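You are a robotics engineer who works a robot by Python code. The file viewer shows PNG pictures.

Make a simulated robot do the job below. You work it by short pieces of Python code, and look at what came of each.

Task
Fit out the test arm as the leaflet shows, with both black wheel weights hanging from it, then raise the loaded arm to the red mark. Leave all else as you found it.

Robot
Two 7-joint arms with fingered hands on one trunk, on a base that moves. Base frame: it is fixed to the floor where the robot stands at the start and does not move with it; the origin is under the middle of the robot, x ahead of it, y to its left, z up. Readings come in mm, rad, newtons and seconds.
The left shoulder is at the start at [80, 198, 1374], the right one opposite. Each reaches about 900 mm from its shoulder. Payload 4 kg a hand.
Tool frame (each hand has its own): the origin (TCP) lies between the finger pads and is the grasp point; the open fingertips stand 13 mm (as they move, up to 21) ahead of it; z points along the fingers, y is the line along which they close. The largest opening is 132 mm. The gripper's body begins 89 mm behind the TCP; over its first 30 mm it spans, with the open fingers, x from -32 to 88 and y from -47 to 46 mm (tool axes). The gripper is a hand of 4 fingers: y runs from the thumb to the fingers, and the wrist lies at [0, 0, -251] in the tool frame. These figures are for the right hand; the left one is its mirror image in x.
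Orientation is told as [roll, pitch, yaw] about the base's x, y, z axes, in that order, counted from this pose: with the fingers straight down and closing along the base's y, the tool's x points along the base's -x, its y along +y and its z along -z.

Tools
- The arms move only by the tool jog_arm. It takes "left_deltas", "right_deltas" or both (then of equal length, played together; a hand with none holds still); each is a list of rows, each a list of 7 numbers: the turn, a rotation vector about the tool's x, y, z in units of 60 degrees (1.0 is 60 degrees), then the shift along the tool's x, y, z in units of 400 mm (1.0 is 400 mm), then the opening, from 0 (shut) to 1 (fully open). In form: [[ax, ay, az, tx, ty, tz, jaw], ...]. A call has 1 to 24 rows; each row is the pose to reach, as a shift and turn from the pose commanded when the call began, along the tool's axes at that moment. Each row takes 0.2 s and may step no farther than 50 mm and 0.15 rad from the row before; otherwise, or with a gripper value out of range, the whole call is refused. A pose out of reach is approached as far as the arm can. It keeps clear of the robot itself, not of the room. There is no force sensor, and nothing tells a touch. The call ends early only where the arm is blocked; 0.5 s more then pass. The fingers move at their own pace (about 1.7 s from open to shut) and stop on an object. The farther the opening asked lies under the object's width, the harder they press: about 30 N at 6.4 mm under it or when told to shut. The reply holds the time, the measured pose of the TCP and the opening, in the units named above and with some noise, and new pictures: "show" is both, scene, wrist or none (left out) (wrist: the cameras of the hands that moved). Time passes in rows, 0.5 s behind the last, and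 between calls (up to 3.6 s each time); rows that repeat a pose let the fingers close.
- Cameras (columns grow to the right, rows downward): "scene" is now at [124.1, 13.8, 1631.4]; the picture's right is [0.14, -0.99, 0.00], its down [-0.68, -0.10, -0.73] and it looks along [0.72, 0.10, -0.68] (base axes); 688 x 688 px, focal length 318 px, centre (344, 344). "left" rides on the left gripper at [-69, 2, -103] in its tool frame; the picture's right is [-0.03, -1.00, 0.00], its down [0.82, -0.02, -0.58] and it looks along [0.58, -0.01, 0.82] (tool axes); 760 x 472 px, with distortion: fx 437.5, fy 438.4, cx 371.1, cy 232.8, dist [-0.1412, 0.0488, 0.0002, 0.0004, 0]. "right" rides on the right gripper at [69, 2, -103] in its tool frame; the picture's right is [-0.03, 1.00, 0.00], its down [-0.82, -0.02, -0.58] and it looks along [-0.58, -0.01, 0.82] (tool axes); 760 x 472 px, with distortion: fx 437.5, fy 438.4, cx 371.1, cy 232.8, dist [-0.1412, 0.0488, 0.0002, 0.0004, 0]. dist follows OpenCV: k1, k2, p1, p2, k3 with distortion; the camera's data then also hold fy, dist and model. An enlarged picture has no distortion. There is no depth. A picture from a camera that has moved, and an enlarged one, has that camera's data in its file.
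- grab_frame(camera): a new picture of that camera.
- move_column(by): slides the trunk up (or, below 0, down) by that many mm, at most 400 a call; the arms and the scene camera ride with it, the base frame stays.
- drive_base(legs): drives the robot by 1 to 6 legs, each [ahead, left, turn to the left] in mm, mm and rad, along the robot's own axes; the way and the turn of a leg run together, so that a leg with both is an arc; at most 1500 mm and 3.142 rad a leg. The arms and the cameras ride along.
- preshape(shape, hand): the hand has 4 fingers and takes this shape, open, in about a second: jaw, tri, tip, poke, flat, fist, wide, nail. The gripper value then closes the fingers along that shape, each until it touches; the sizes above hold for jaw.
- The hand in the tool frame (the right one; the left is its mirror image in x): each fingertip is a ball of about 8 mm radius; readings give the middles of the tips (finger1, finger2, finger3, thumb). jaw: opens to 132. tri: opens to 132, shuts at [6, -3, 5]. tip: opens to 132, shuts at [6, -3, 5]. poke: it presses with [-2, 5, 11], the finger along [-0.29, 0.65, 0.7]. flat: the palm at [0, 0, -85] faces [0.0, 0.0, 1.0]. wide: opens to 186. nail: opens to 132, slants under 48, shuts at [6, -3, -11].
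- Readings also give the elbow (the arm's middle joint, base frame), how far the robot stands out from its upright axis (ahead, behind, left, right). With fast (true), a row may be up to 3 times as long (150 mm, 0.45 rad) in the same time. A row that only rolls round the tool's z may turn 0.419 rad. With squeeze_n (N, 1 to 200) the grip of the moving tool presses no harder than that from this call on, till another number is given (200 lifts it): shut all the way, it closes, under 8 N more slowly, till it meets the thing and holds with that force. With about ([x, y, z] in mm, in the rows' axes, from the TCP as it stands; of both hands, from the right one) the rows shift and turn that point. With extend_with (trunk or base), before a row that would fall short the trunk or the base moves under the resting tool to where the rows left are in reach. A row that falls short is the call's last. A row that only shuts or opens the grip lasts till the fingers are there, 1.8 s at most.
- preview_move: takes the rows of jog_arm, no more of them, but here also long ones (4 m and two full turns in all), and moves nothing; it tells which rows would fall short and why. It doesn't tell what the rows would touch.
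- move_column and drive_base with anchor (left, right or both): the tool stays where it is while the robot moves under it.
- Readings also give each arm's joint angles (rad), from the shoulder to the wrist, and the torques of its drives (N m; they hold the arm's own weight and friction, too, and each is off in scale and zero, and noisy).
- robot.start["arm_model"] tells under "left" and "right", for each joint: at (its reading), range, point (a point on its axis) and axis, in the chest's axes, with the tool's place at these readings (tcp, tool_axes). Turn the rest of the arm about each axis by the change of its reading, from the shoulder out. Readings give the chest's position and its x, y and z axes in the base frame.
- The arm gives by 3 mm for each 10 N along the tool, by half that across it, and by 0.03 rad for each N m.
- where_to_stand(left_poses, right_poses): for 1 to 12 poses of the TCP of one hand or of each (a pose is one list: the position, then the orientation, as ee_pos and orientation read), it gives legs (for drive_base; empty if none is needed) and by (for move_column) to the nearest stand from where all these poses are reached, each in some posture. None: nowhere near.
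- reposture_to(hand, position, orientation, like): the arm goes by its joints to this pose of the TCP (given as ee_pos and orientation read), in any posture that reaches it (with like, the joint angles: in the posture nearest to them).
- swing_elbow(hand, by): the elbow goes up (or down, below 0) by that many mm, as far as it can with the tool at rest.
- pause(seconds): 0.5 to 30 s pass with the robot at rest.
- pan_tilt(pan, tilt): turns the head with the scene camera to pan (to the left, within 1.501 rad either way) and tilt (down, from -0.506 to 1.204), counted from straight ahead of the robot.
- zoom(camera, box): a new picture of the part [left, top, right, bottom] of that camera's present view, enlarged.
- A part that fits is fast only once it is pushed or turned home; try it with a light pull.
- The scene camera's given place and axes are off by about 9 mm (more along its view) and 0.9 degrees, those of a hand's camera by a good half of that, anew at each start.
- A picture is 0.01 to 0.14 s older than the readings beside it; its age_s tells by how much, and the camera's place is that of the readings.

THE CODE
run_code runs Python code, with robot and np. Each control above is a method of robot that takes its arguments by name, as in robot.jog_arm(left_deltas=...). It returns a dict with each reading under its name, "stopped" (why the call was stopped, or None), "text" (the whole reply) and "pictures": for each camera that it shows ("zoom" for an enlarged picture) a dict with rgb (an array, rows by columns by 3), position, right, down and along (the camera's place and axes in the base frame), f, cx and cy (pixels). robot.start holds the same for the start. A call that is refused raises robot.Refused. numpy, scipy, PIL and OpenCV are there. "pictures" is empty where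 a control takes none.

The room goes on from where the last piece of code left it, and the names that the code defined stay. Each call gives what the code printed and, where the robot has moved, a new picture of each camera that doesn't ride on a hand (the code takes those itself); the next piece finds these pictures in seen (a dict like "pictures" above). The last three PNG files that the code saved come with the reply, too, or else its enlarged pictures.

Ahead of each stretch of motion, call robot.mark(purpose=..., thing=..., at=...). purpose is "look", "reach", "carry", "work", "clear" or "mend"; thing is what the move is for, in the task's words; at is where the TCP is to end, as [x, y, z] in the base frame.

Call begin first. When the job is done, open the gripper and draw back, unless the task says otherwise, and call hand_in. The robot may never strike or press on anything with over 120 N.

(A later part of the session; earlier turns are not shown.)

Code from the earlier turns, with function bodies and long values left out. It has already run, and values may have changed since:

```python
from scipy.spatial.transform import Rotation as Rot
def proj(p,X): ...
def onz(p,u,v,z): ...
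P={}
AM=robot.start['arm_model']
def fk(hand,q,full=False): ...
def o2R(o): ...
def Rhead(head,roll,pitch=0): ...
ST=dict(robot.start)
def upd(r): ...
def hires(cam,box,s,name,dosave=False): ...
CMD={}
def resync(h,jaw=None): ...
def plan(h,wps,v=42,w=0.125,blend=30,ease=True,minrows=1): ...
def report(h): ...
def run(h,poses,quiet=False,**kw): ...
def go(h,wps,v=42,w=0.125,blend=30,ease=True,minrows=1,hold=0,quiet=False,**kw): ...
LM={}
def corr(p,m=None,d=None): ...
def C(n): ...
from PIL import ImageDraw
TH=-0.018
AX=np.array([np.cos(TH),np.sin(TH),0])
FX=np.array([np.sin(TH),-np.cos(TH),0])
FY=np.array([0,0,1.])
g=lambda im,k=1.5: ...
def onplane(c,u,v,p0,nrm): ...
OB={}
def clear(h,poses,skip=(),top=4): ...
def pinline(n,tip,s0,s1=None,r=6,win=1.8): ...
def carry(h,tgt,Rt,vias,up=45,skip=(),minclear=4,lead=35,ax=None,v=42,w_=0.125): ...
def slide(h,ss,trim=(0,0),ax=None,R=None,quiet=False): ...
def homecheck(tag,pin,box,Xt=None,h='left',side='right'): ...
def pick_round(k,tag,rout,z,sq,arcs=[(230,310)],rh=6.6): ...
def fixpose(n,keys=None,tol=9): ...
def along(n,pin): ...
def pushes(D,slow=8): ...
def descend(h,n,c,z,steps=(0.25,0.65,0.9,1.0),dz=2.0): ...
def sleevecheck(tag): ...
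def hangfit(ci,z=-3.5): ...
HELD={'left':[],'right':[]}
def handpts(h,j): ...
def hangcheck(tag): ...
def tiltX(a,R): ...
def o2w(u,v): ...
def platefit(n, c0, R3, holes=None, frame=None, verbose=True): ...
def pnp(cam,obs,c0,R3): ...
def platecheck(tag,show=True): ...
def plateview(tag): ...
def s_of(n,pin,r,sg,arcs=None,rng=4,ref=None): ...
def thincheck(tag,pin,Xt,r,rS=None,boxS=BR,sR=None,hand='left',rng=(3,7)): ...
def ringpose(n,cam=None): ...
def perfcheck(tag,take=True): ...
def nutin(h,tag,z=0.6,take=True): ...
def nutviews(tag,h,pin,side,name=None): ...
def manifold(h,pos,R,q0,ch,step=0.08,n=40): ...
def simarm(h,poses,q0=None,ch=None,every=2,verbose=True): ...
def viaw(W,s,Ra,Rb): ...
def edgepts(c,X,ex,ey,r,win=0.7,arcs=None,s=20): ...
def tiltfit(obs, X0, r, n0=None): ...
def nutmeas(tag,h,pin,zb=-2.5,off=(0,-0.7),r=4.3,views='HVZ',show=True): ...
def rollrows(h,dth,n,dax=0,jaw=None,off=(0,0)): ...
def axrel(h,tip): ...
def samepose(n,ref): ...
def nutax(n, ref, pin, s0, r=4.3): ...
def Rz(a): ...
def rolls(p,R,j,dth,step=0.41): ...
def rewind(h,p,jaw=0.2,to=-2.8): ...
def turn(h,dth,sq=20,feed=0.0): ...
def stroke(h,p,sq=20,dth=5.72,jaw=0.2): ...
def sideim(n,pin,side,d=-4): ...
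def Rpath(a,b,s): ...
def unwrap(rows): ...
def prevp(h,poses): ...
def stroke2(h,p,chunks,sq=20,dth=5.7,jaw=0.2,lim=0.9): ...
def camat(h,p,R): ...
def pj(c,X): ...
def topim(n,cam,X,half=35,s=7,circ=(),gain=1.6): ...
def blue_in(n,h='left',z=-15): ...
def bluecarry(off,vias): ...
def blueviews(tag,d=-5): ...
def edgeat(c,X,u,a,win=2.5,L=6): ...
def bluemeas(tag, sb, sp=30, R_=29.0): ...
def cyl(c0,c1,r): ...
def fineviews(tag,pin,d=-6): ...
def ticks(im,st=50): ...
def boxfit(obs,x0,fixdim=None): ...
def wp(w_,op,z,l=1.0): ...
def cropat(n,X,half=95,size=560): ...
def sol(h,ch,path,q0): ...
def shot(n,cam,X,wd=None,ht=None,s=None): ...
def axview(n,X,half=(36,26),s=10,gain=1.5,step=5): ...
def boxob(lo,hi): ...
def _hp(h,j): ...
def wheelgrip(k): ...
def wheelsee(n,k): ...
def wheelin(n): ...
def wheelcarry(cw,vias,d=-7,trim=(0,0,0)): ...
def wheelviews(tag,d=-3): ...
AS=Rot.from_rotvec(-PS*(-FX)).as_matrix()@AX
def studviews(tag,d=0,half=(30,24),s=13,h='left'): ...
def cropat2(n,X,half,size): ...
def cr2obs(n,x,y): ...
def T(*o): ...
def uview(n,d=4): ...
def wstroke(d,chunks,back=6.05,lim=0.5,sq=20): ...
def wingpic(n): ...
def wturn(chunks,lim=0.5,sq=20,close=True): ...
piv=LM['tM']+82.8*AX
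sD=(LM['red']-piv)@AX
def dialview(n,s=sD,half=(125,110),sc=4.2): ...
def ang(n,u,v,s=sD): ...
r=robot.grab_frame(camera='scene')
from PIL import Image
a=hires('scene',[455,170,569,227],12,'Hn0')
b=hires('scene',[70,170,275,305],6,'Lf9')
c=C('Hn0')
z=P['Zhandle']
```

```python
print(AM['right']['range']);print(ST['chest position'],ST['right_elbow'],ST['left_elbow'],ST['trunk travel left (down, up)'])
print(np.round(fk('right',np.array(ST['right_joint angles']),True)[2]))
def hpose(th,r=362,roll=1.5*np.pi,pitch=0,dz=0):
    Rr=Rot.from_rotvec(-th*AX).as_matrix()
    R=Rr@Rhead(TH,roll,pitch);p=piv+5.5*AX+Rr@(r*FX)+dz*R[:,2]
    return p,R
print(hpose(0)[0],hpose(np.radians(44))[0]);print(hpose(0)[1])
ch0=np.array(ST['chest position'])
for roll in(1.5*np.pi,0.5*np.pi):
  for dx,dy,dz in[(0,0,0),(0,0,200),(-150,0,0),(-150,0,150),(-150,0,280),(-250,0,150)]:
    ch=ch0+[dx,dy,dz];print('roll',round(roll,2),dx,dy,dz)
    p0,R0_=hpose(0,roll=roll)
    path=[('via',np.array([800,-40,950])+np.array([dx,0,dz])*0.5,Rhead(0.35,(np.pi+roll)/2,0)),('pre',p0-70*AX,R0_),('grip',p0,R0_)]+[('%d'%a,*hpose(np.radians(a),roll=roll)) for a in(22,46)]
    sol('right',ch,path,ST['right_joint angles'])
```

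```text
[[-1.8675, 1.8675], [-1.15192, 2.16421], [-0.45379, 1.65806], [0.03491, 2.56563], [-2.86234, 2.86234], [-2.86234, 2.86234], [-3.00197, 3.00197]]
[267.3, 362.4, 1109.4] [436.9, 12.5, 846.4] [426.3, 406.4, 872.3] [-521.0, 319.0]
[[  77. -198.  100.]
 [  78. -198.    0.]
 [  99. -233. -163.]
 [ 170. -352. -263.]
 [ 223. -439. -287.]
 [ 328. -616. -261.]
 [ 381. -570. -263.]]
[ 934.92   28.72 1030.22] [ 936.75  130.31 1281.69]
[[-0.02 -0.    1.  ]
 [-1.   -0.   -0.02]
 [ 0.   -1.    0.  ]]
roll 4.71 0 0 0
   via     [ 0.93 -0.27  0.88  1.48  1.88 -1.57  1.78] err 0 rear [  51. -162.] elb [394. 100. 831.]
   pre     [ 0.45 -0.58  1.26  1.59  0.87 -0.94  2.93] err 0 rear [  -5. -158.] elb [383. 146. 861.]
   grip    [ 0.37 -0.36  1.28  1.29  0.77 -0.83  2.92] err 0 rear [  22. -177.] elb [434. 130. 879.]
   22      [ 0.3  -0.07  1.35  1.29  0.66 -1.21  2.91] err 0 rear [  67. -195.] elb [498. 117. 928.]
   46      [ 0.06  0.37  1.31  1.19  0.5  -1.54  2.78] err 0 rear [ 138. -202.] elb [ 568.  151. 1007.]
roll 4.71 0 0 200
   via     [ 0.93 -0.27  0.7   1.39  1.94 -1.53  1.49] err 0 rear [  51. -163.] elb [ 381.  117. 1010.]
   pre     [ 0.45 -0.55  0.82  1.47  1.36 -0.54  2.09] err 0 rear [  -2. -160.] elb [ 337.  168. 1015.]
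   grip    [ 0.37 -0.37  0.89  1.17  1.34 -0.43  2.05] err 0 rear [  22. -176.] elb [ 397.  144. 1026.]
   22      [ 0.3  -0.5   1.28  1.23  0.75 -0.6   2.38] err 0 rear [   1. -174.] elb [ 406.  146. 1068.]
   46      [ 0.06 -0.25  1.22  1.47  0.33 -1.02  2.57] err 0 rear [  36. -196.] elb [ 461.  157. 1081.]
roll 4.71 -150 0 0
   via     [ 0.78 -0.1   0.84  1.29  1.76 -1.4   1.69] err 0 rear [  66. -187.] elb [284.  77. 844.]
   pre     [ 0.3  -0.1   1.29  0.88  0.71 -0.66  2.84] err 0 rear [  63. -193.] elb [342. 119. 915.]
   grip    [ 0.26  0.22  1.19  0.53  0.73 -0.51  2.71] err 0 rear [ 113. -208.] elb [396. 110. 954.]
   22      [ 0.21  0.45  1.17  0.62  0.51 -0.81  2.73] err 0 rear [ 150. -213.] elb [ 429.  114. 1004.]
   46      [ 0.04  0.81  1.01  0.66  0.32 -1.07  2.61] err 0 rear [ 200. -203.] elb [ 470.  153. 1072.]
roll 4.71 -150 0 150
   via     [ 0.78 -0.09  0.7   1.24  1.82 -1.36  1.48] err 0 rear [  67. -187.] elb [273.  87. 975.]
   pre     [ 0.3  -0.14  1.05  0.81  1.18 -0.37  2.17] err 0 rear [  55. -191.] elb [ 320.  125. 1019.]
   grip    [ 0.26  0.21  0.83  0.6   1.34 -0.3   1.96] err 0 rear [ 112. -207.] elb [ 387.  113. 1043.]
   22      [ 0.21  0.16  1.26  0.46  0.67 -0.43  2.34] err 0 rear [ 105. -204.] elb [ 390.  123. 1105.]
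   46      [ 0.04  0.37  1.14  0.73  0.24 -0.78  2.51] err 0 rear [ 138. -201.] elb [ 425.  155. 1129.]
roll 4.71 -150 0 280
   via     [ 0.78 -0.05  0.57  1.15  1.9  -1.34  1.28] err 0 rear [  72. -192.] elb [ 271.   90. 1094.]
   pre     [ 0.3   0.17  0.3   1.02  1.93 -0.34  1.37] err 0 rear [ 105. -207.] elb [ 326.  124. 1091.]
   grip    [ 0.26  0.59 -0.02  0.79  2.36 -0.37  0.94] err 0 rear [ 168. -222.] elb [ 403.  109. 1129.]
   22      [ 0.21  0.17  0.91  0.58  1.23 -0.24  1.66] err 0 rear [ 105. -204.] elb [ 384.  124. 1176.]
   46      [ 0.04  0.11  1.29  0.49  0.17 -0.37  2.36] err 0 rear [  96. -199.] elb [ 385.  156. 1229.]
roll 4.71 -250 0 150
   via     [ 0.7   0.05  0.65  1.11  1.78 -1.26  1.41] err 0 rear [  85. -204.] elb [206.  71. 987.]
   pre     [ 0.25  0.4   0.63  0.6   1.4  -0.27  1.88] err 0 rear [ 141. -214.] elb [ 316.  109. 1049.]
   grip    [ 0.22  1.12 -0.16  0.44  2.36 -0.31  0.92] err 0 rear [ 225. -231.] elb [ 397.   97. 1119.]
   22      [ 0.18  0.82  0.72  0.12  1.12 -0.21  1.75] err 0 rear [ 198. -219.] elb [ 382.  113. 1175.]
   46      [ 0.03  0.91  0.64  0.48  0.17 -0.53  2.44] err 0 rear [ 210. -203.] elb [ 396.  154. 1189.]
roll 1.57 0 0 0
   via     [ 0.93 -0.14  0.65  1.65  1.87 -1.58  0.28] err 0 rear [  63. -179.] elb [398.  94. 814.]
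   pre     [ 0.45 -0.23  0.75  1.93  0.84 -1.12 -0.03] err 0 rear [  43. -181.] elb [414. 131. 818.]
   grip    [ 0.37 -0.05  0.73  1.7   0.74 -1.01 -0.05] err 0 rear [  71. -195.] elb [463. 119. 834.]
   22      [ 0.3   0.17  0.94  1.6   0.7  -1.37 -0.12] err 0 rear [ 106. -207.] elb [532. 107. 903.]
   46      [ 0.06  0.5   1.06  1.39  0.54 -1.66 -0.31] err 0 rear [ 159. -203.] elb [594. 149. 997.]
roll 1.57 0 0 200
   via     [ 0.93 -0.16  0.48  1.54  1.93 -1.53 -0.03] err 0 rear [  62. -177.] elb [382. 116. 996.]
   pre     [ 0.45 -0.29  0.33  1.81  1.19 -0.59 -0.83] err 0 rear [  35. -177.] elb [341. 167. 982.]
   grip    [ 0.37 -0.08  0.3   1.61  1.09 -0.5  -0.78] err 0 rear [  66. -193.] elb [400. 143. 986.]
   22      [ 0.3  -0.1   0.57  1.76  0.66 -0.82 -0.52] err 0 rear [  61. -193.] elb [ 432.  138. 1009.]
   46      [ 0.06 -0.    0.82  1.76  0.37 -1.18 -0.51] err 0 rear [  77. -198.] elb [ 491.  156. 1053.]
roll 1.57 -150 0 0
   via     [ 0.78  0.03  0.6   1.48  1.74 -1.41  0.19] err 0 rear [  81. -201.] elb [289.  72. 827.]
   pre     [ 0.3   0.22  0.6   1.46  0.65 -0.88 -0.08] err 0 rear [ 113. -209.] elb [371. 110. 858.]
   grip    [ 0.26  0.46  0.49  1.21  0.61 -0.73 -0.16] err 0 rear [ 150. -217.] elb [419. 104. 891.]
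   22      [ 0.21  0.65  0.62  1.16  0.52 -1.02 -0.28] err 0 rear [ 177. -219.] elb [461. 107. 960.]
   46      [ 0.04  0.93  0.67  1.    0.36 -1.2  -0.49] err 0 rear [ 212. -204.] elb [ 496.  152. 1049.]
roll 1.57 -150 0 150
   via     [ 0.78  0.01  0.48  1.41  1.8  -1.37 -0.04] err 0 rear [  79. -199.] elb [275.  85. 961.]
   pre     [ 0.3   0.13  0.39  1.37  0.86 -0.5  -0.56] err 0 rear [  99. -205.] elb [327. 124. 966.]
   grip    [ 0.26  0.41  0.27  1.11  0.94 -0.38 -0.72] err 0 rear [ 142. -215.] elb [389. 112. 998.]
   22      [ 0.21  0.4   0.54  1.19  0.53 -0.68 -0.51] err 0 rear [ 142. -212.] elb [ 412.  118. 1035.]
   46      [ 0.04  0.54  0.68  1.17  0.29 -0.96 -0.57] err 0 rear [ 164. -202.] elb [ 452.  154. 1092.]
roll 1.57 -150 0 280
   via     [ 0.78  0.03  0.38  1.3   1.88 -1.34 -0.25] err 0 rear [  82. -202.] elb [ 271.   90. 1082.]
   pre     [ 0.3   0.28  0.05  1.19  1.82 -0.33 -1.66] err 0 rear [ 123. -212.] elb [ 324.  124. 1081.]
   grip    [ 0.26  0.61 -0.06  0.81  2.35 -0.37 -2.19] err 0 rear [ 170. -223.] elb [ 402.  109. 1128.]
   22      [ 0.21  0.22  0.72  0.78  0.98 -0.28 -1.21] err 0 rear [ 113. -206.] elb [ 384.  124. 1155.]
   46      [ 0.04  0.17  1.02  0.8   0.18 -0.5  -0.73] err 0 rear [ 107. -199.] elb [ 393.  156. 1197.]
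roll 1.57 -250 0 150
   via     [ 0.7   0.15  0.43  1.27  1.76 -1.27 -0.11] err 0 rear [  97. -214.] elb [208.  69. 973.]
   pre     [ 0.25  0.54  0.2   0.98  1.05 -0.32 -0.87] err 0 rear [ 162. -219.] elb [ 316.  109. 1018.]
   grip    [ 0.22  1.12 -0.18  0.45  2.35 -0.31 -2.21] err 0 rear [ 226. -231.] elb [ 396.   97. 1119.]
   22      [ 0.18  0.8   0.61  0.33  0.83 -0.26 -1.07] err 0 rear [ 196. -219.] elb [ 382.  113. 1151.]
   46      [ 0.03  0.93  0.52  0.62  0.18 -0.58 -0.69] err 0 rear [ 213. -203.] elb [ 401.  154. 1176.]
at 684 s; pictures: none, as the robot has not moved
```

```python
pL,RL,jL=CMD['left'];print(HELD)
RLw=o2R([-0.87,0.25,1.52]);print(RLw.round(2))
wps=[(pL-62*AS,RL,0.4),(np.array([735,455,880.]),RLw,0.5)]
poses=plan('left',wps,blend=18)
print(len(poses));simarm('left',poses);clear('left',poses);clear('left',poses[2:]);prevp('left',poses)
# a shorter way with less turning
for hd,roll,pp in[(-0.3,None,(740,470,870)),(-0.45,None,(735,430,860))]:
    R2=Rz(hd)@RL
    poses2=plan('left',[(pL-62*AS,RL,0.4),(np.array(pp,float),R2,0.4)],blend=18)
    print(len(poses2));simarm('left',poses2,every=3);clear('left',poses2[2:]);prevp('left',poses2)
```

```text
{'left': [], 'right': []}
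[[-0.05 -0.65  0.76]
 [-0.97 -0.16 -0.2 ]
 [ 0.25 -0.74 -0.62]]
20
0 [800. 133. 828.] [-1.12  0.05  0.89  0.57  1.14  1.3  -2.72] e 0.0 m 0.28 rear [  82.  189. -167.] elb [417. 410. 873.]
2 [757. 157. 830.] [-1.17 -0.24  1.12  0.69  1.19  1.29 -2.92] e 0.0 m 0.08 rear [  62.  234. -163.] elb [388. 457. 866.]
4 [754. 193. 836.] [-1.11 -0.61  1.56  0.55  1.27  1.11 -3.  ] e 8.7 m 0.00 rear [  36.  283. -137.] elb [373. 504. 904.]
6 [751. 229. 842.] [-1.04 -0.97  1.66  0.65  1.39  0.95 -3.  ] e 151.4 m 0.00 rear [  7. 317. -94.] elb [343. 563. 908.]
8 [749. 265. 848.] [-0.95 -1.15  1.66  0.81  1.54  0.81 -3.  ] e 261.0 m 0.00 rear [-11. 322. -68.] elb [322. 592. 912.]
10 [746. 301. 854.] [-0.84 -1.15  1.66  0.83  1.72  0.64 -3.  ] e 361.4 m 0.00 rear [-25. 311. -68.] elb [318. 589. 912.]
12 [743. 337. 860.] [-0.73 -1.15  1.66  0.74  1.84  0.52 -3.  ] e 497.7 m 0.00 rear [-36. 299. -68.] elb [315. 586. 912.]
14 [741. 374. 866.] [-0.66 -1.15  1.66  0.54  1.78  0.47 -3.  ] e 626.2 m 0.00 rear [-44. 291. -68.] elb [313. 584. 912.]
16 [738. 410. 872.] [-0.62 -1.15  1.66  0.23  1.55  0.51 -3.  ] e 740.5 m 0.00 rear [-47. 286. -68.] elb [312. 583. 912.]
18 [736. 446. 878.] [-0.52 -1.15  1.66  0.03  1.34  0.46 -3.  ] e 812.2 m 0.00 rear [-55. 273. -68.] elb [310. 579. 912.]
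19 [735. 455. 880.] [-0.5  -1.15  1.66  0.03  1.35  0.45 -3.  ] e 832.9 m 0.00 rear [-57. 270. -68.] elb [310. 579. 912.]
clearance: ['hanger 29 (tip, row 0)', 'wash 30 (tip, row 0)', 'stud 35 (tip, row 0)', 'table 38 (cam, row 1)']
clearance: ['table 39 (cam, row 0)', 'hanger 61 (tip, row 0)', 'stud 67 (tip, row 0)', 'wash 74 (tip, row 0)']
20 rows; left hand would fall short: row 6, 7, 8, 9, 10, 11, 12, 13, 14, 15, 16, 17, 18, 19, 20 (row 6: joint 3, 7 at its end (1 is at the shoulder); short by 13.0 mm and 0.087 rad; another posture of the arm reaches the last pose; with extend_with the robot looks for a place from which the rows are in reach)
11
0 [800. 133. 828.] [-1.12  0.05  0.89  0.57  1.14  1.3  -2.72] e 0.0 m 0.28 rear [  82.  189. -167.] elb [417. 410. 873.]
3 [754. 216. 837.] [-1.11 -0.52  1.22  0.9   1.22  1.2  -2.77] e 0.0 m 0.23 rear [  41.  272. -145.] elb [368. 513. 858.]
6 [747. 333. 852.] [-0.85 -1.05  1.29  1.36  1.36  0.76 -2.64] e 0.0 m 0.11 rear [-18. 306. -84.] elb [299. 612. 871.]
9 [741. 450. 867.] [-0.22 -1.15  1.09  1.76  1.5  -0.1  -2.31] e 66.4 m 0.00 rear [-72. 230. -68.] elb [220. 587. 871.]
10 [740. 470. 870.] [-0.07 -1.15  0.97  1.85  1.44 -0.29 -2.14] e 6.2 m 0.00 rear [-75. 207. -68.] elb [197. 570. 869.]
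clearance: ['table 43 (cam, row 0)', 'hanger 61 (tip, row 0)', 'stud 66 (tip, row 0)', 'wash 75 (tip, row 0)']
11 rows; left hand would fall short: row 10, 11 (row 10: joint 2, 7 at its end (1 is at the shoulder); short by 11.0 mm and 0.017 rad; another posture of the arm reaches the last pose; with extend_with the robot looks for a place from which the rows are in reach)
10
0 [800. 133. 828.] [-1.12  0.05  0.89  0.57  1.14  1.3  -2.72] e 0.0 m 0.28 rear [  82.  189. -167.] elb [417. 410. 873.]
3 [752. 215. 836.] [-1.1  -0.57  1.23  0.93  1.24  1.12 -2.74] e 0.0 m 0.26 rear [  37.  278. -141.] elb [364. 523. 858.]
6 [743. 332. 849.] [-0.75 -1.1   1.26  1.42  1.39  0.5  -2.52] e 0.0 m 0.05 rear [-32. 299. -75.] elb [281. 620. 874.]
9 [735. 430. 860.] [-0.1  -1.04  0.86  1.87  1.49 -0.44 -2.11] e 0.0 m 0.11 rear [-67. 211. -84.] elb [205. 573. 853.]
clearance: ['table 42 (cam, row 0)', 'hanger 63 (tip, row 0)', 'stud 68 (tip, row 0)', 'wash 77 (tip, row 0)']
10 rows; every row is in reach
at 684 s; pictures: scene
```

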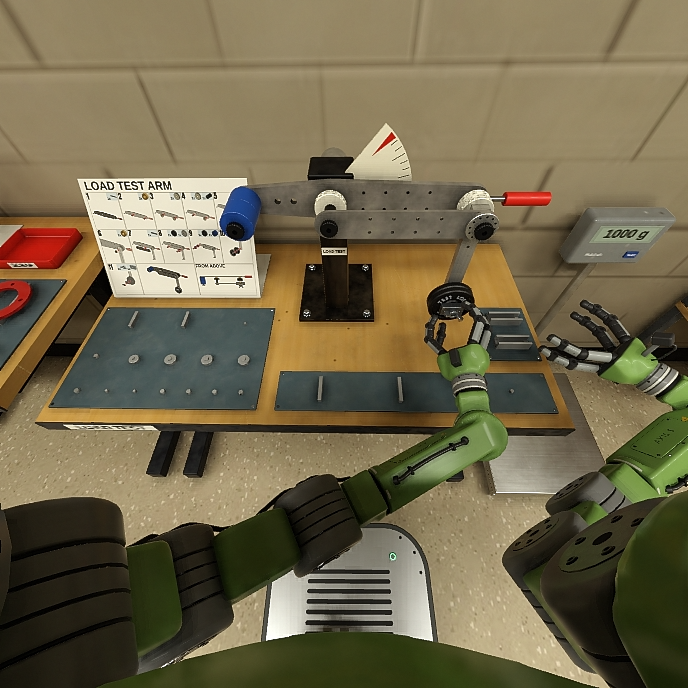

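```python
R2=Rz(-0.45)@RL
poses=plan('left',[(pL-62*AS,RL,0.4),(np.array([780,385,865.]),R2,0.4)],blend=18)
print(len(poses));simarm('left',poses,every=2);d=clear('left',poses[2:]);ok=prevp('left',poses)
if ok and d>25:
    robot.mark(purpose='clear',thing='wing nut',at=[780,385,865])
    run('left',poses)
```

```text
9
0 [801. 133. 828.] [-1.12  0.05  0.89  0.57  1.14  1.3  -2.72] e 0.0 m 0.28 rear [  82.  189. -167.] elb [418. 410. 873.]
2 [762. 175. 833.] [-1.14 -0.33  1.13  0.77  1.2   1.23 -2.76] e 0.0 m 0.24 rear [  55.  246. -159.] elb [384. 476. 860.]
4 [768. 252. 845.] [-0.95 -0.76  1.29  1.07  1.34  0.84 -2.67] e 0.0 m 0.33 rear [  11.  291. -122.] elb [346. 558. 862.]
6 [775. 328. 856.] [-0.63 -1.05  1.33  1.32  1.48  0.3  -2.51] e 0.0 m 0.10 rear [-40. 283. -83.] elb [293. 598. 875.]
8 [780. 385. 865.] [-0.28 -1.1   1.26  1.47  1.48 -0.22 -2.23] e 0.0 m 0.05 rear [-66. 239. -76.] elb [261. 584. 874.]
clearance: ['table 44 (cam, row 0)', 'hanger 56 (tip, row 0)', 'stud 62 (tip, row 0)', 'wash 70 (tip, row 0)']
9 rows; every row is in reach
left t=686.2 pos [782.  385.  864.2] ori [ 1.61  0.87 -2.  ] grip 52.6 | meas-cmd [ 2.   0.  -0.8] mrad [4.86 3.31 0.85] q [-0.28 -1.16  1.36  1.39  1.67 -0.21 -2.43]
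at 686 s; pictures: scene
```

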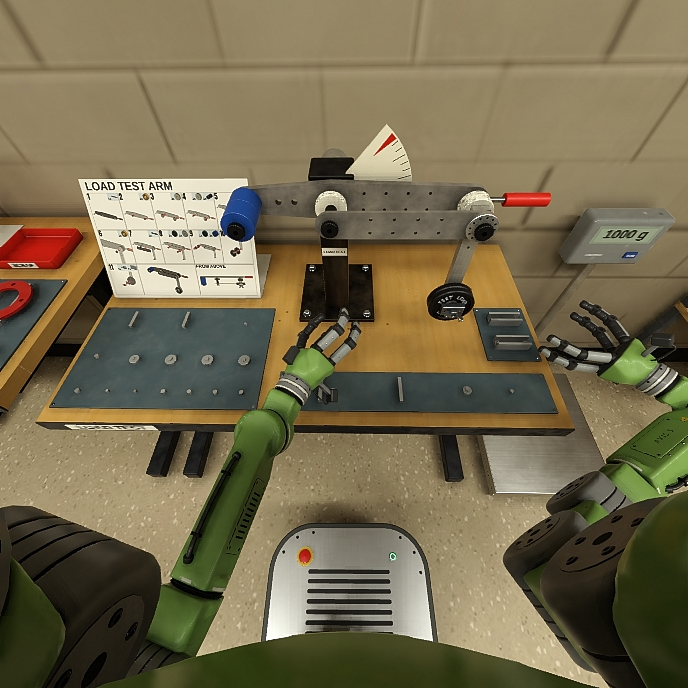

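```python
print(ST['stands out'],ST['robot x, y, heading'],ST['chest position'])
ch0=np.array(ST['chest position']);roll=1.5*np.pi
for dx,dy,dz in[(-150,0,0),(-150,60,0),(-120,100,0),(0,0,260),(-130,0,140)]:
    ch=ch0+[dx,dy,dz];print('roll',round(roll,2),dx,dy,dz)
    p0,R0_=hpose(0,roll=roll)
    pr=CMD['right'][0]+[dx,dy,dz]
    path=[('via',(pr+p0-60*AX)/2,Rhead(0.35,(np.pi+roll)/2,0)),('pre',p0-50*AX,R0_),('grip',p0,R0_)]+[('%d'%a,*hpose(np.radians(a),roll=roll)) for a in(11,22,33,46)]
    p4,R4=hpose(np.radians(44));path+=[('off',p4-80*AX,R4)]
    sol('right',ch,path,ST['right_joint angles'])
```

```text
[580.0, 275.0, 306.0, 676.0] [266.3, 367.1, -0.003] [265.5, 363.8, 1110.4]
roll 4.71 -150 0 0
   via     [ 0.71 -0.03  0.79  1.22  1.72 -1.31  1.61] err 0 rear [  74. -194.] elb [296.  77. 846.]
   pre     [ 0.29 -0.01  1.28  0.75  0.72 -0.61  2.8 ] err 0 rear [  77. -198.] elb [356. 117. 928.]
   grip    [ 0.26  0.23  1.19  0.51  0.75 -0.5   2.69] err 0 rear [ 115. -208.] elb [396. 111. 957.]
   11      [ 0.25  0.33  1.2   0.56  0.62 -0.65  2.73] err 0 rear [ 130. -211.] elb [410. 110. 980.]
   22      [ 0.21  0.46  1.15  0.64  0.52 -0.81  2.73] err 0 rear [ 151. -214.] elb [ 429.  115. 1003.]
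   33      [ 0.15  0.62  1.08  0.67  0.43 -0.95  2.69] err 0 rear [ 175. -213.] elb [ 450.  127. 1032.]
   46      [ 0.04  0.83  0.98  0.68  0.32 -1.07  2.61] err 0 rear [ 201. -204.] elb [ 471.  153. 1071.]
   off     [ 0.07  0.52  1.2   0.95  0.42 -1.3   2.71] err 0 rear [ 161. -204.] elb [ 436.  148. 1025.]
roll 4.71 -150 60 0
   via     [ 0.76  0.05  0.76  1.14  1.77 -1.36  1.59] err 0 rear [  83. -203.] elb [305. 119. 853.]
   pre     [ 0.41  0.1   1.2   0.7   0.95 -0.67  2.63] err 0 rear [  93. -205.] elb [366. 151. 934.]
   grip    [ 0.37  0.34  1.08  0.49  0.98 -0.57  2.51] err 0 rear [ 130. -218.] elb [405. 143. 962.]
   11      [ 0.36  0.42  1.11  0.52  0.83 -0.68  2.56] err 0 rear [ 142. -223.] elb [416. 141. 988.]
   22      [ 0.33  0.54  1.09  0.58  0.7  -0.81  2.58] err 0 rear [ 160. -226.] elb [ 432.  145. 1013.]
   33      [ 0.27  0.67  1.05  0.62  0.6  -0.94  2.56] err 0 rear [ 179. -226.] elb [ 449.  156. 1041.]
   46      [ 0.16  0.85  0.97  0.64  0.47 -1.05  2.5 ] err 0 rear [ 202. -219.] elb [ 469.  180. 1076.]
   off     [ 0.21  0.53  1.21  0.89  0.58 -1.27  2.62] err 0 rear [ 161. -216.] elb [ 432.  174. 1031.]
roll 4.71 -120 100 0
   via     [ 0.82  0.06  0.76  1.13  1.82 -1.42  1.6 ] err 0 rear [  85. -205.] elb [331. 151. 855.]
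   pre     [ 0.51  0.07  1.19  0.78  1.08 -0.77  2.58] err 0 rear [  88. -204.] elb [382. 176. 926.]
   grip    [ 0.47  0.28  1.1   0.56  1.1  -0.67  2.47] err 0 rear [ 119. -219.] elb [418. 167. 953.]
   11      [ 0.46  0.37  1.15  0.57  0.96 -0.77  2.51] err 0 rear [ 132. -224.] elb [430. 165. 980.]
   22      [ 0.42  0.47  1.14  0.62  0.84 -0.89  2.53] err 0 rear [ 148. -229.] elb [ 445.  167. 1005.]
   33      [ 0.36  0.6   1.12  0.66  0.73 -1.    2.52] err 0 rear [ 167. -232.] elb [ 462.  176. 1033.]
   46      [ 0.26  0.76  1.07  0.68  0.6  -1.12  2.47] err 0 rear [ 189. -227.] elb [ 483.  197. 1066.]
   off     [ 0.33  0.47  1.27  0.94  0.72 -1.34  2.6 ] err 0 rear [ 150. -222.] elb [ 446.  190. 1025.]
roll 4.71 0 0 260
   via     [ 0.84 -0.18  0.6   1.27  1.93 -1.42  1.31] err 0 rear [  58. -175.] elb [ 390.  114. 1066.]
   pre     [ 0.43 -0.37  0.6   1.36  1.63 -0.47  1.75] err 0 rear [  22. -173.] elb [ 355.  161. 1059.]
   grip    [ 0.37 -0.18  0.53  1.25  1.61 -0.41  1.74] err 0 rear [  49. -187.] elb [ 399.  144. 1059.]
   11      [ 0.35 -0.37  0.9   1.19  1.26 -0.43  1.93] err 0 rear [  21. -177.] elb [ 396.  146. 1087.]
   22      [ 0.3  -0.5   1.18  1.17  0.92 -0.46  2.11] err 0 rear [   1. -174.] elb [ 395.  150. 1115.]
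   33      [ 0.21 -0.48  1.21  1.31  0.56 -0.59  2.35] err 0 rear [   2. -182.] elb [ 403.  153. 1121.]
   46      [ 0.06 -0.34  1.12  1.49  0.29 -0.83  2.5 ] err 0 rear [  22. -195.] elb [ 431.  160. 1119.]
   off     [ 0.11 -0.55  1.01  1.88  0.37 -0.91  2.52] err 0 rear [  -9. -188.] elb [ 364.  163. 1093.]
roll 4.71 -130 0 140
   via     [ 0.73 -0.05  0.67  1.19  1.8  -1.29  1.42] err 0 rear [  72. -192.] elb [301.  87. 967.]
   pre     [ 0.3  -0.14  1.08  0.79  1.15 -0.38  2.21] err 0 rear [  55. -191.] elb [ 341.  126. 1015.]
   grip    [ 0.27  0.1   0.97  0.6   1.28 -0.32  2.03] err 0 rear [  94. -203.] elb [ 388.  117. 1035.]
   11      [ 0.26  0.06  1.23  0.49  0.96 -0.37  2.2 ] err 0 rear [  87. -201.] elb [ 388.  119. 1071.]
   22      [ 0.22  0.09  1.26  0.61  0.62 -0.51  2.43] err 0 rear [  93. -201.] elb [ 396.  125. 1082.]
   33      [ 0.16  0.18  1.2   0.77  0.43 -0.69  2.54] err 0 rear [ 108. -203.] elb [ 413.  134. 1090.]
   46      [ 0.05  0.33  1.13  0.86  0.27 -0.88  2.54] err 0 rear [ 132. -201.] elb [ 438.  155. 1109.]
   off     [ 0.07  0.04  1.2   1.24  0.36 -1.07  2.62] err 0 rear [  85. -199.] elb [ 390.  152. 1063.]
at 686 s; pictures: none, as the robot has not moved
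```

```python
dv=np.array([-150,60,0.])
ds=[clear(h,[(CMD[h][0]+dv*s,CMD[h][1],CMD[h][2]) for s in np.linspace(0,1,5)]) for h in('left','right')]
if min(ds)>15:
    robot.mark(purpose='reach',thing='red handle of the test arm',at=[935,29,1030])
    r=upd(robot.drive_base(legs=[[-150,60,0]]))
    resync('left');resync('right');report('right');print(ST['robot x, y, heading'],ST['chest position'])
```

```text
clearance: ['table 76 (cam, row 0)', 'cover 121 (tip, row 0)', 'nutM 127 (tip, row 0)', 'pinM 138 (tip, row 0)']
clearance: ['table 82 (block, row 2)', 'slot1 91 (tip, row 1)', 'slot2 112 (tip, row 0)', 'hw 155 (tip, row 0)']
right t=688.2 pos [631.3 -28.6 839.1] ori [ 0.    1.55 -2.42] grip 117.7 | meas-cmd [0. 0. 0.] mrad [0. 0. 0.] q [ 1.03  0.25  0.48  0.95  2.33 -2.19  0.88]
[111.3, 424.5, 0.001] [113.9, 423.1, 1109.5]
at 688 s; pictures: scene
```

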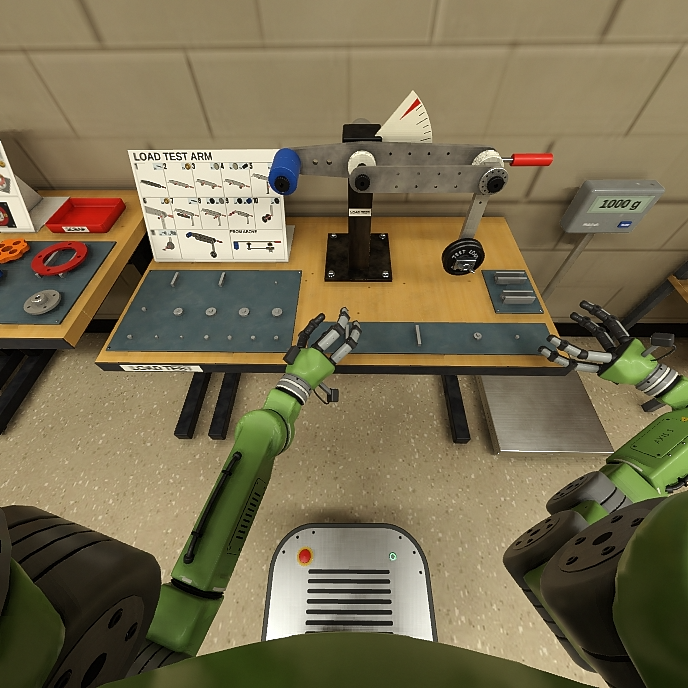

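```python
a=hires('scene',[262,85,562,205],6,'W0');c=C('W0')
I=Image.fromarray(g(a['rgb'],1.1));d=ImageDraw.Draw(I)
pts={'tL':LM['tL'],'tM':LM['tM'],'tR':LM['tR'],'h0':piv+5.5*AX+320*FX,'h1':piv+5.5*AX+400*FX}
for r_ in(60,100,140,180):
    for e in(-16,16): pts['a%d_%d'%(r_,e)]=piv+r_*FX+e*FY
for k,X in pts.items():
    u,v=proj(c,X);d.line([u-5,v,u+5,v],fill=(0,255,255));d.line([u,v-5,u,v+5],fill=(0,255,255));print(k,round(u,1),round(v,1))
I.save('w0.png');print(I.size,c['position'])
Image.fromarray(dialview('W0')).save('d0.png')
```

```text
tL 119.3 589.0
tM 601.1 579.5
tR 1398.6 589.8
h0 1503.3 447.6
h1 1732.7 446.7
a60_-16 762.7 504.1
a60_16 772.1 409.8
a100_-16 873.6 503.8
a100_16 887.4 409.3
a140_-16 984.8 503.4
a140_16 1003.0 408.8
a180_-16 1096.3 503.1
a180_16 1119.0 408.3
(1799, 720) [ 225.02  422.08 1358.91]
at 688 s; pictures: w0.png, d0.png
```

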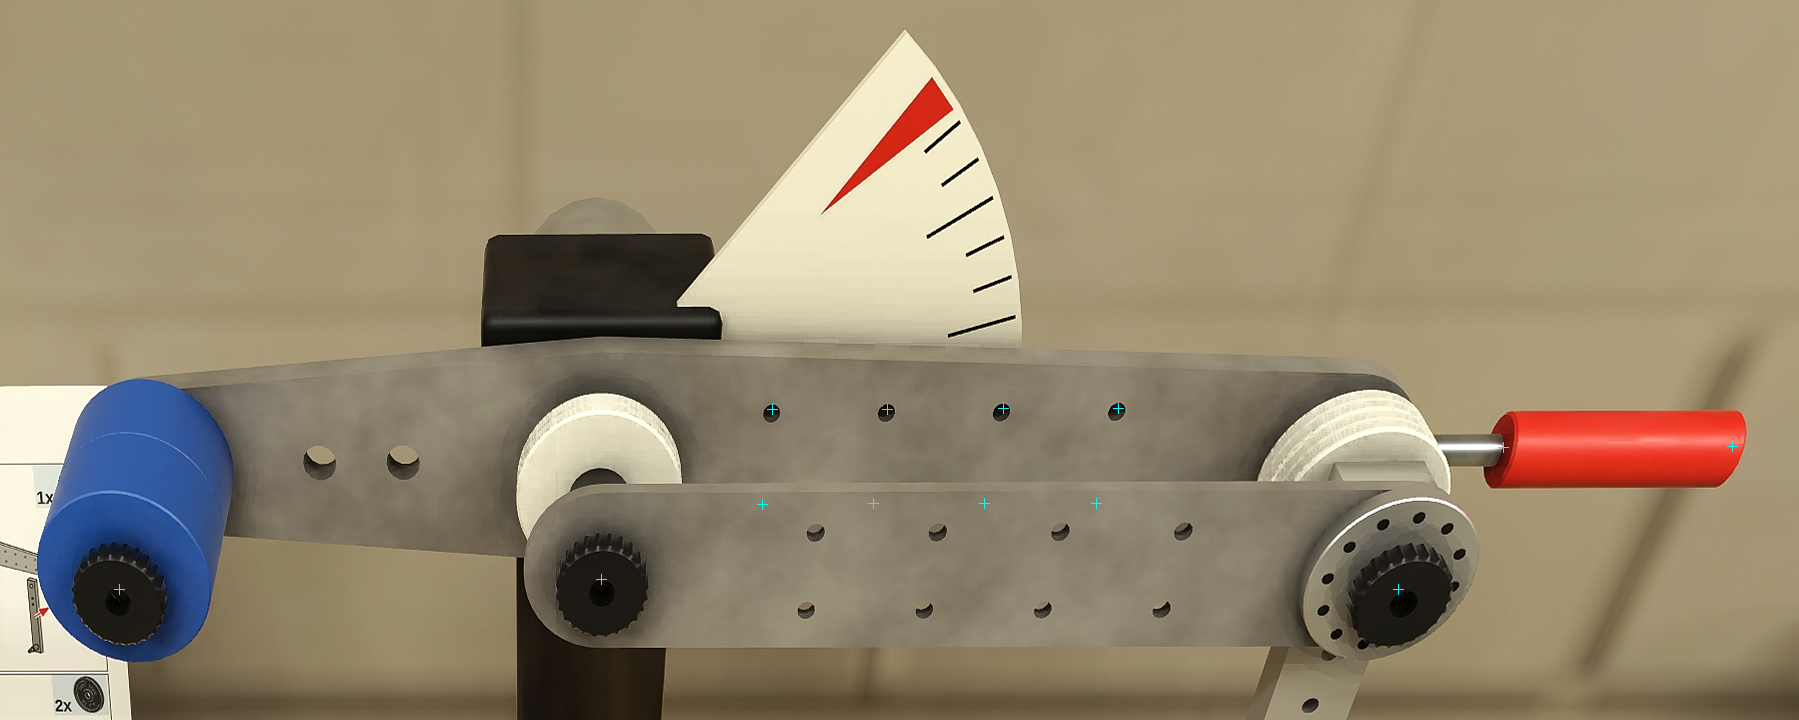

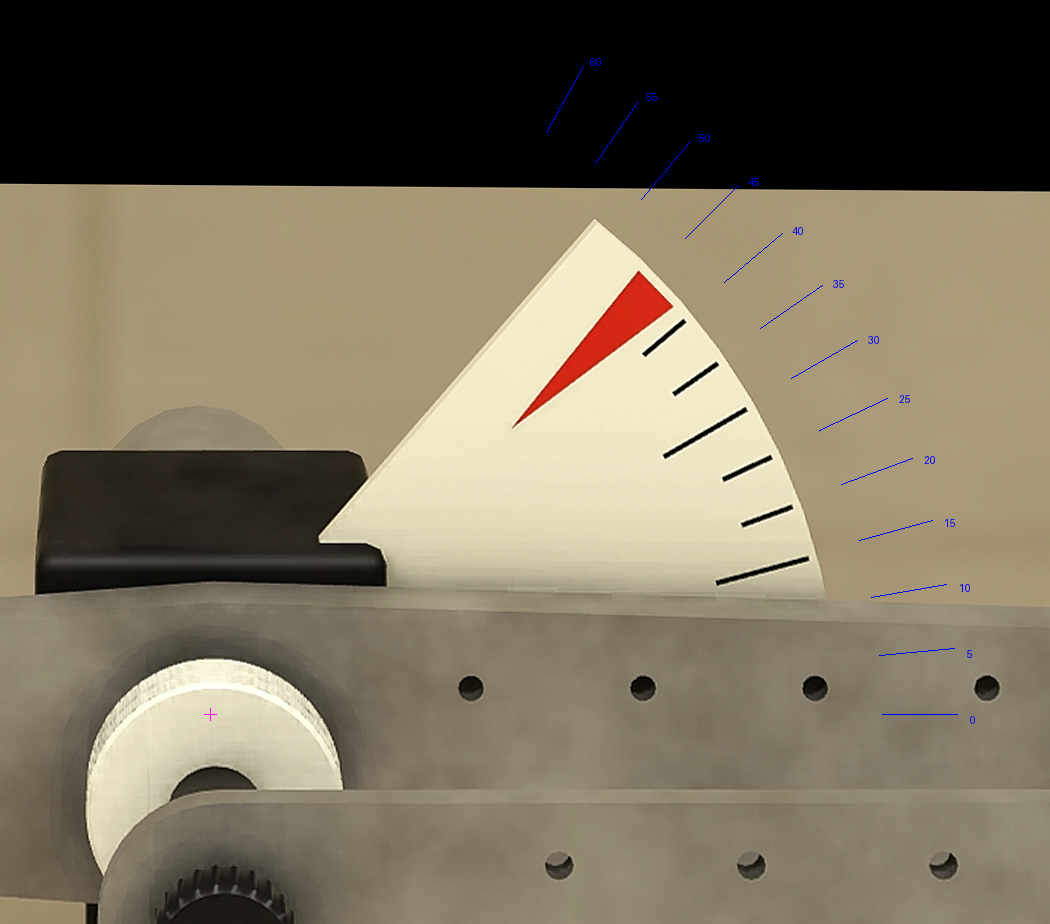

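```python
pr=robot.grab_frame(camera='scene')['pictures']['scene'];pr['cam']='scene';cN=corr(pr)
cO=dict(cN);cO['position']=np.array(C('Hn0')['position']);cO['right']=C('Hn0')['right'];cO['down']=C('Hn0')['down'];cO['along']=C('Hn0')['along']
def tri2(c1,uv1,c2,uv2):
    A=np.zeros((3,3));b=np.zeros(3)
    for c_,(u,v) in((c1,uv1),(c2,uv2)):
        d=np.array(c_['along'])+np.array(c_['right'])*(u-c_['cx'])/c_['f']+np.array(c_['down'])*(v-c_['cy'])/c_['f'];d/=np.linalg.norm(d)
        M=np.eye(3)-np.outer(d,d);A+=M;b+=M@np.array(c_['position'])
    return np.linalg.solve(A,b)
print('display BL',tri2(cO,(563,262),cN,(565,231)),'TL',tri2(cO,(584,209),cN,(584,181)))
p0,R0_=hpose(0,r=362,dz=2)
wps=[(p0-62*AX,R0_,0.55)]
poses=plan('right',wps);print(len(poses));simarm('right',poses);clear('right',poses);prevp('right',poses)
clear('right',[(p0-62*AX,R0_,0.55),(p0,R0_,0.5)],top=6)
```

```text
display BL [1125.54 -283.06  718.07] TL [1206.79 -307.79  838.48]
15
0 [640. -27. 846.] [ 1.02  0.24  0.49  0.96  2.32 -2.13  0.91] e 0.0 m 0.54 rear [  99. -233. -163.] elb [287.  72. 846.]
2 [675. -18. 873.] [ 0.95  0.19  0.54  1.01  2.23 -1.88  1.03] e 0.0 m 0.63 rear [  96. -223. -165.] elb [290.  88. 843.]
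4 [710. -10. 901.] [ 0.87  0.13  0.59  1.07  2.13 -1.62  1.18] e 0.0 m 0.74 rear [  91. -214. -166.] elb [294. 104. 841.]
6 [744.  -1. 928.] [ 0.78  0.07  0.66  1.12  1.98 -1.36  1.36] e 0.0 m 0.88 rear [  87. -207. -167.] elb [299. 118. 842.]
8 [779.   7. 955.] [ 0.69  0.04  0.75  1.14  1.79 -1.11  1.59] e 0.0 m 0.91 rear [  83. -202. -168.] elb [308. 130. 849.]
10 [814.  15. 982.] [ 0.58  0.02  0.88  1.09  1.52 -0.9   1.91] e 0.0 m 0.78 rear [  80. -200. -168.] elb [322. 139. 865.]
12 [ 849.   24. 1010.] [ 0.48  0.03  1.05  0.95  1.19 -0.76  2.32] e 0.0 m 0.61 rear [  82. -200. -168.] elb [342. 146. 894.]
14 [ 875.   30. 1030.] [ 0.42  0.07  1.2   0.77  0.93 -0.7   2.66] e 0.0 m 0.34 rear [  89. -203. -167.] elb [359. 151. 926.]
clearance: ['cover 48 (tip, row 12)', 'perfR 51 (tip, row 11)', 'handle 51 (tip, row 14)', 'arm 56 (tip, row 13)']
15 rows; every row is in reach
clearance: ['handle 21 (tip, row 1)', 'perfR 29 (block, row 1)', 'cover 33 (block, row 1)', 'nutRR 35 (block, row 1)', 'pinR 46 (block, row 1)', 'hanger 55 (block, row 1)']
at 688 s; pictures: scene
```

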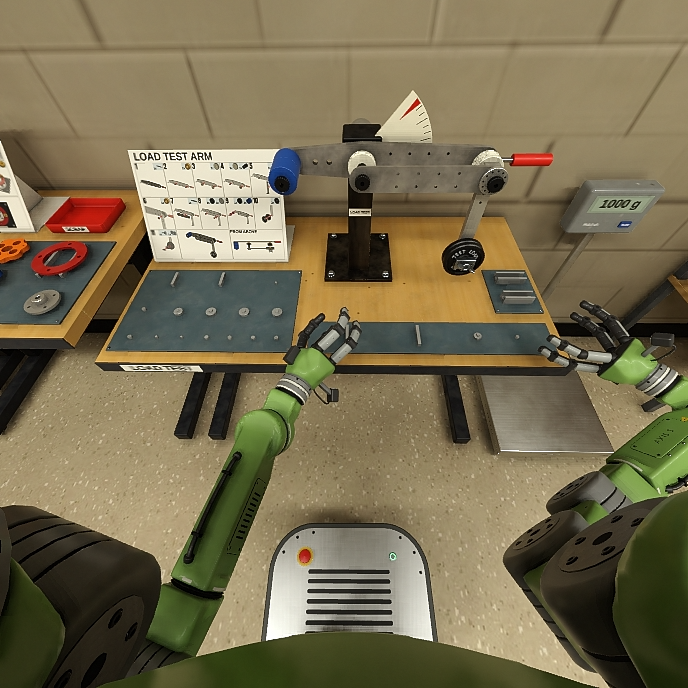

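```python
robot.mark(purpose='reach',thing='red handle of the test arm',at=[float(x) for x in p0.round()])
run('right',poses)
pr=robot.grab_frame(camera='right')['pictures']['right'];pr['cam']='right';P['HR0']=pr;c=C('HR0')
I=Image.fromarray(g(pr['rgb'],1.1)).resize((1520,944),Image.LANCZOS);d=ImageDraw.Draw(I)
for r_ in(320,400):
    for a_ in np.linspace(0,2*np.pi,24):
        u,v=2*proj(c,piv+5.5*AX+r_*FX+12*(np.cos(a_)*AX+np.sin(a_)*FY));d.ellipse([u-1.5,v-1.5,u+1.5,v+1.5],fill=(0,255,255))
I.save('hr0.png');print(ST['right_fingertips'],ST['right_joint torques'])
```

```text
right t=691.7 pos [ 874.8   31.4 1029.6] ori [-1.57  0.01  1.55] grip 71.6 | meas-cmd [-0.13  1.6  -0.62] mrad [-6.  -0.1  2.2] q [ 0.42  0.07  1.19  0.79  0.94 -0.7   2.66]
[[18.2, 43.8, 4.5], [-17.8, 44.5, 4.9], [-17.9, -43.8, 5.4], [18.5, -44.9, 5.0]] [-2.26, 17.44, 17.63, 8.99, 0.5, 0.76, 0.12]
at 692 s; pictures: scene, hr0.png
```

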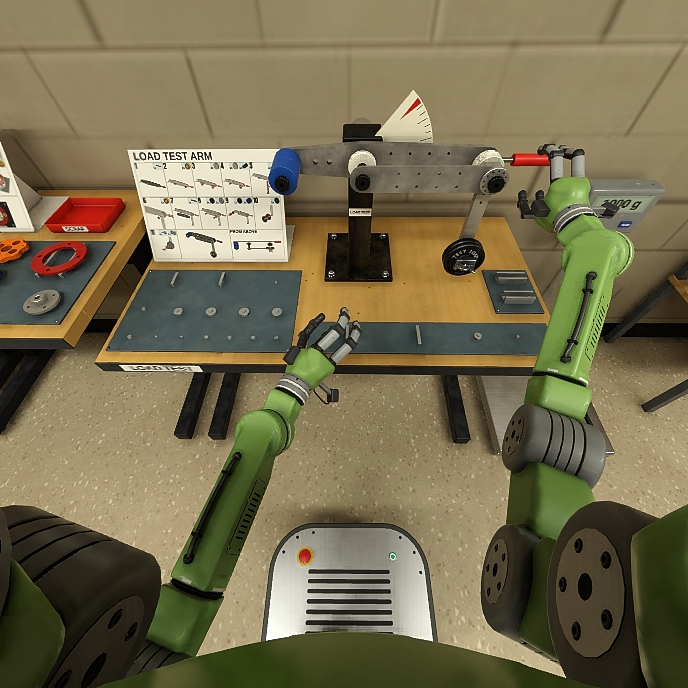

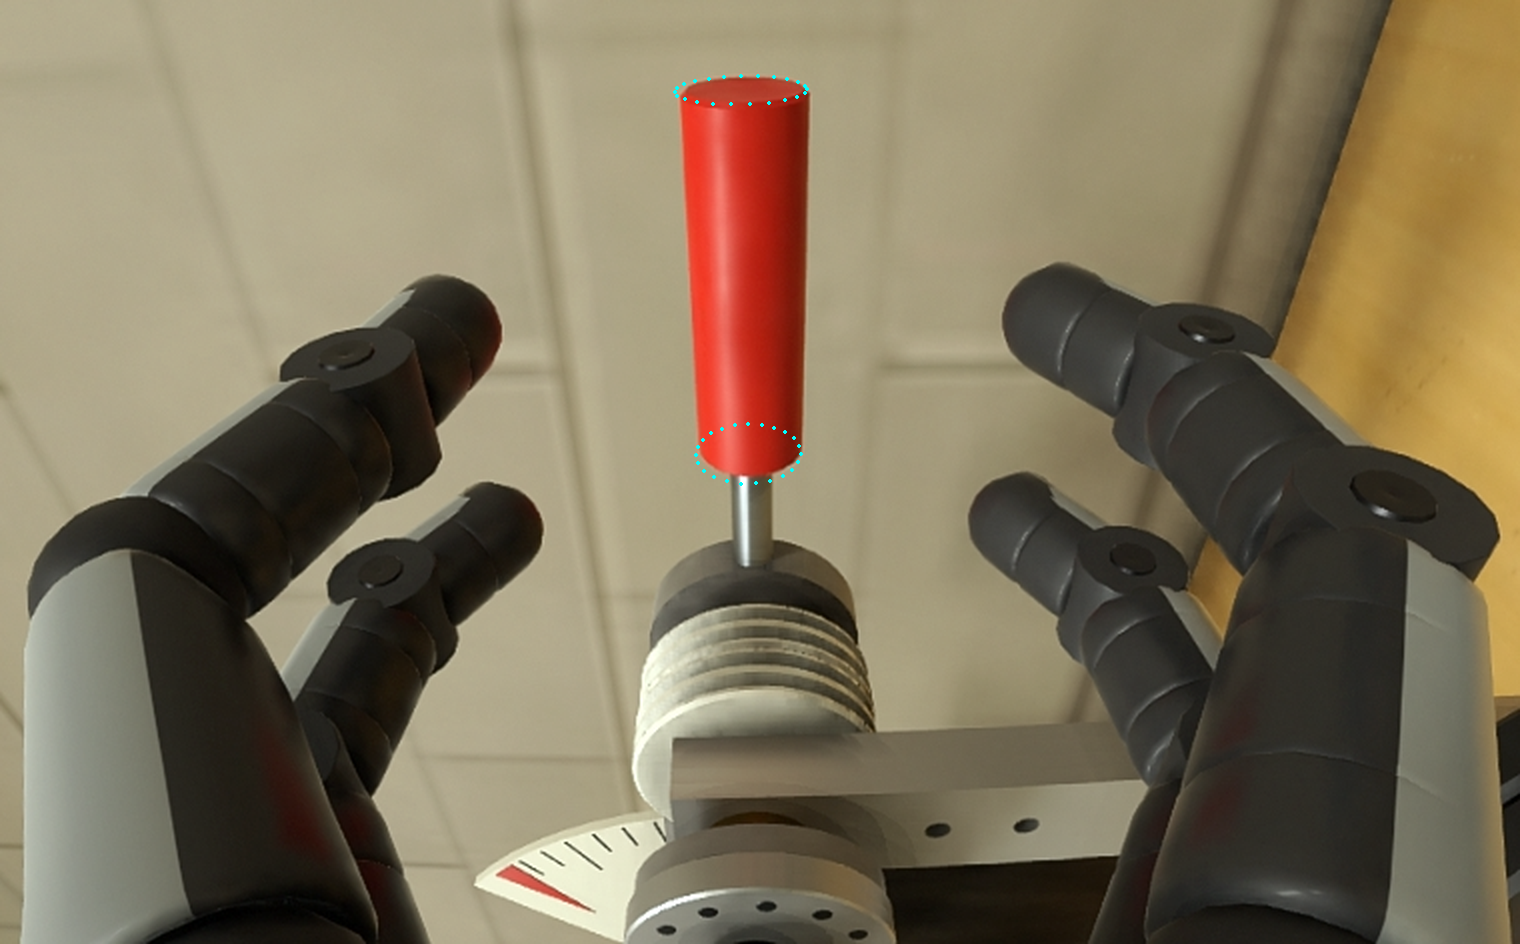

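```python
p0,R0_=hpose(0,r=364,dz=1.5)
go('right',[(p0,R0_,0.36)],v=28,squeeze_n=45)
T0=np.array(ST['right_joint torques']);print(T0)
run('right',[(p0,R0_,0.0)]*2,squeeze_n=45)
print(ST['right_fingertips'],ST['right_joint torques'])
pr=robot.grab_frame(camera='right')['pictures']['right'];pr['cam']='right';P['HR1']=pr
Image.fromarray(g(pr['rgb'],1.1)).resize((1520,944),Image.LANCZOS).save('hr1.png')
```

```text
right t=693.0 pos [ 937.2   28.  1029.3] ori [-1.57  0.01  1.55] grip 44.9 | meas-cmd [ 0.81  1.3  -0.92] mrad [-8.   -0.07  2.2 ] q [ 0.38  0.37  0.98  0.61  0.95 -0.6   2.56]
[-2.07 21.8  17.24  8.45  0.43  0.83  0.07]
right t=695.1 pos [ 954.    30.7 1029.2] ori [-1.56  0.01  1.56] grip 12.3 | meas-cmd [17.61  4.   -1.02] mrad [-7.89  6.92  5.18] q [ 0.37  0.41  0.95  0.58  0.95 -0.59  2.56]
[[18.6, 1.7, 1.7], [-17.9, 1.8, 0.8], [-17.4, -5.4, 1.1], [18.6, -9.0, 0.3]] [5.08, 15.05, 17.49, 9.73, 0.48, -0.47, 0.17]
at 695 s; pictures: scene, hr1.png
```

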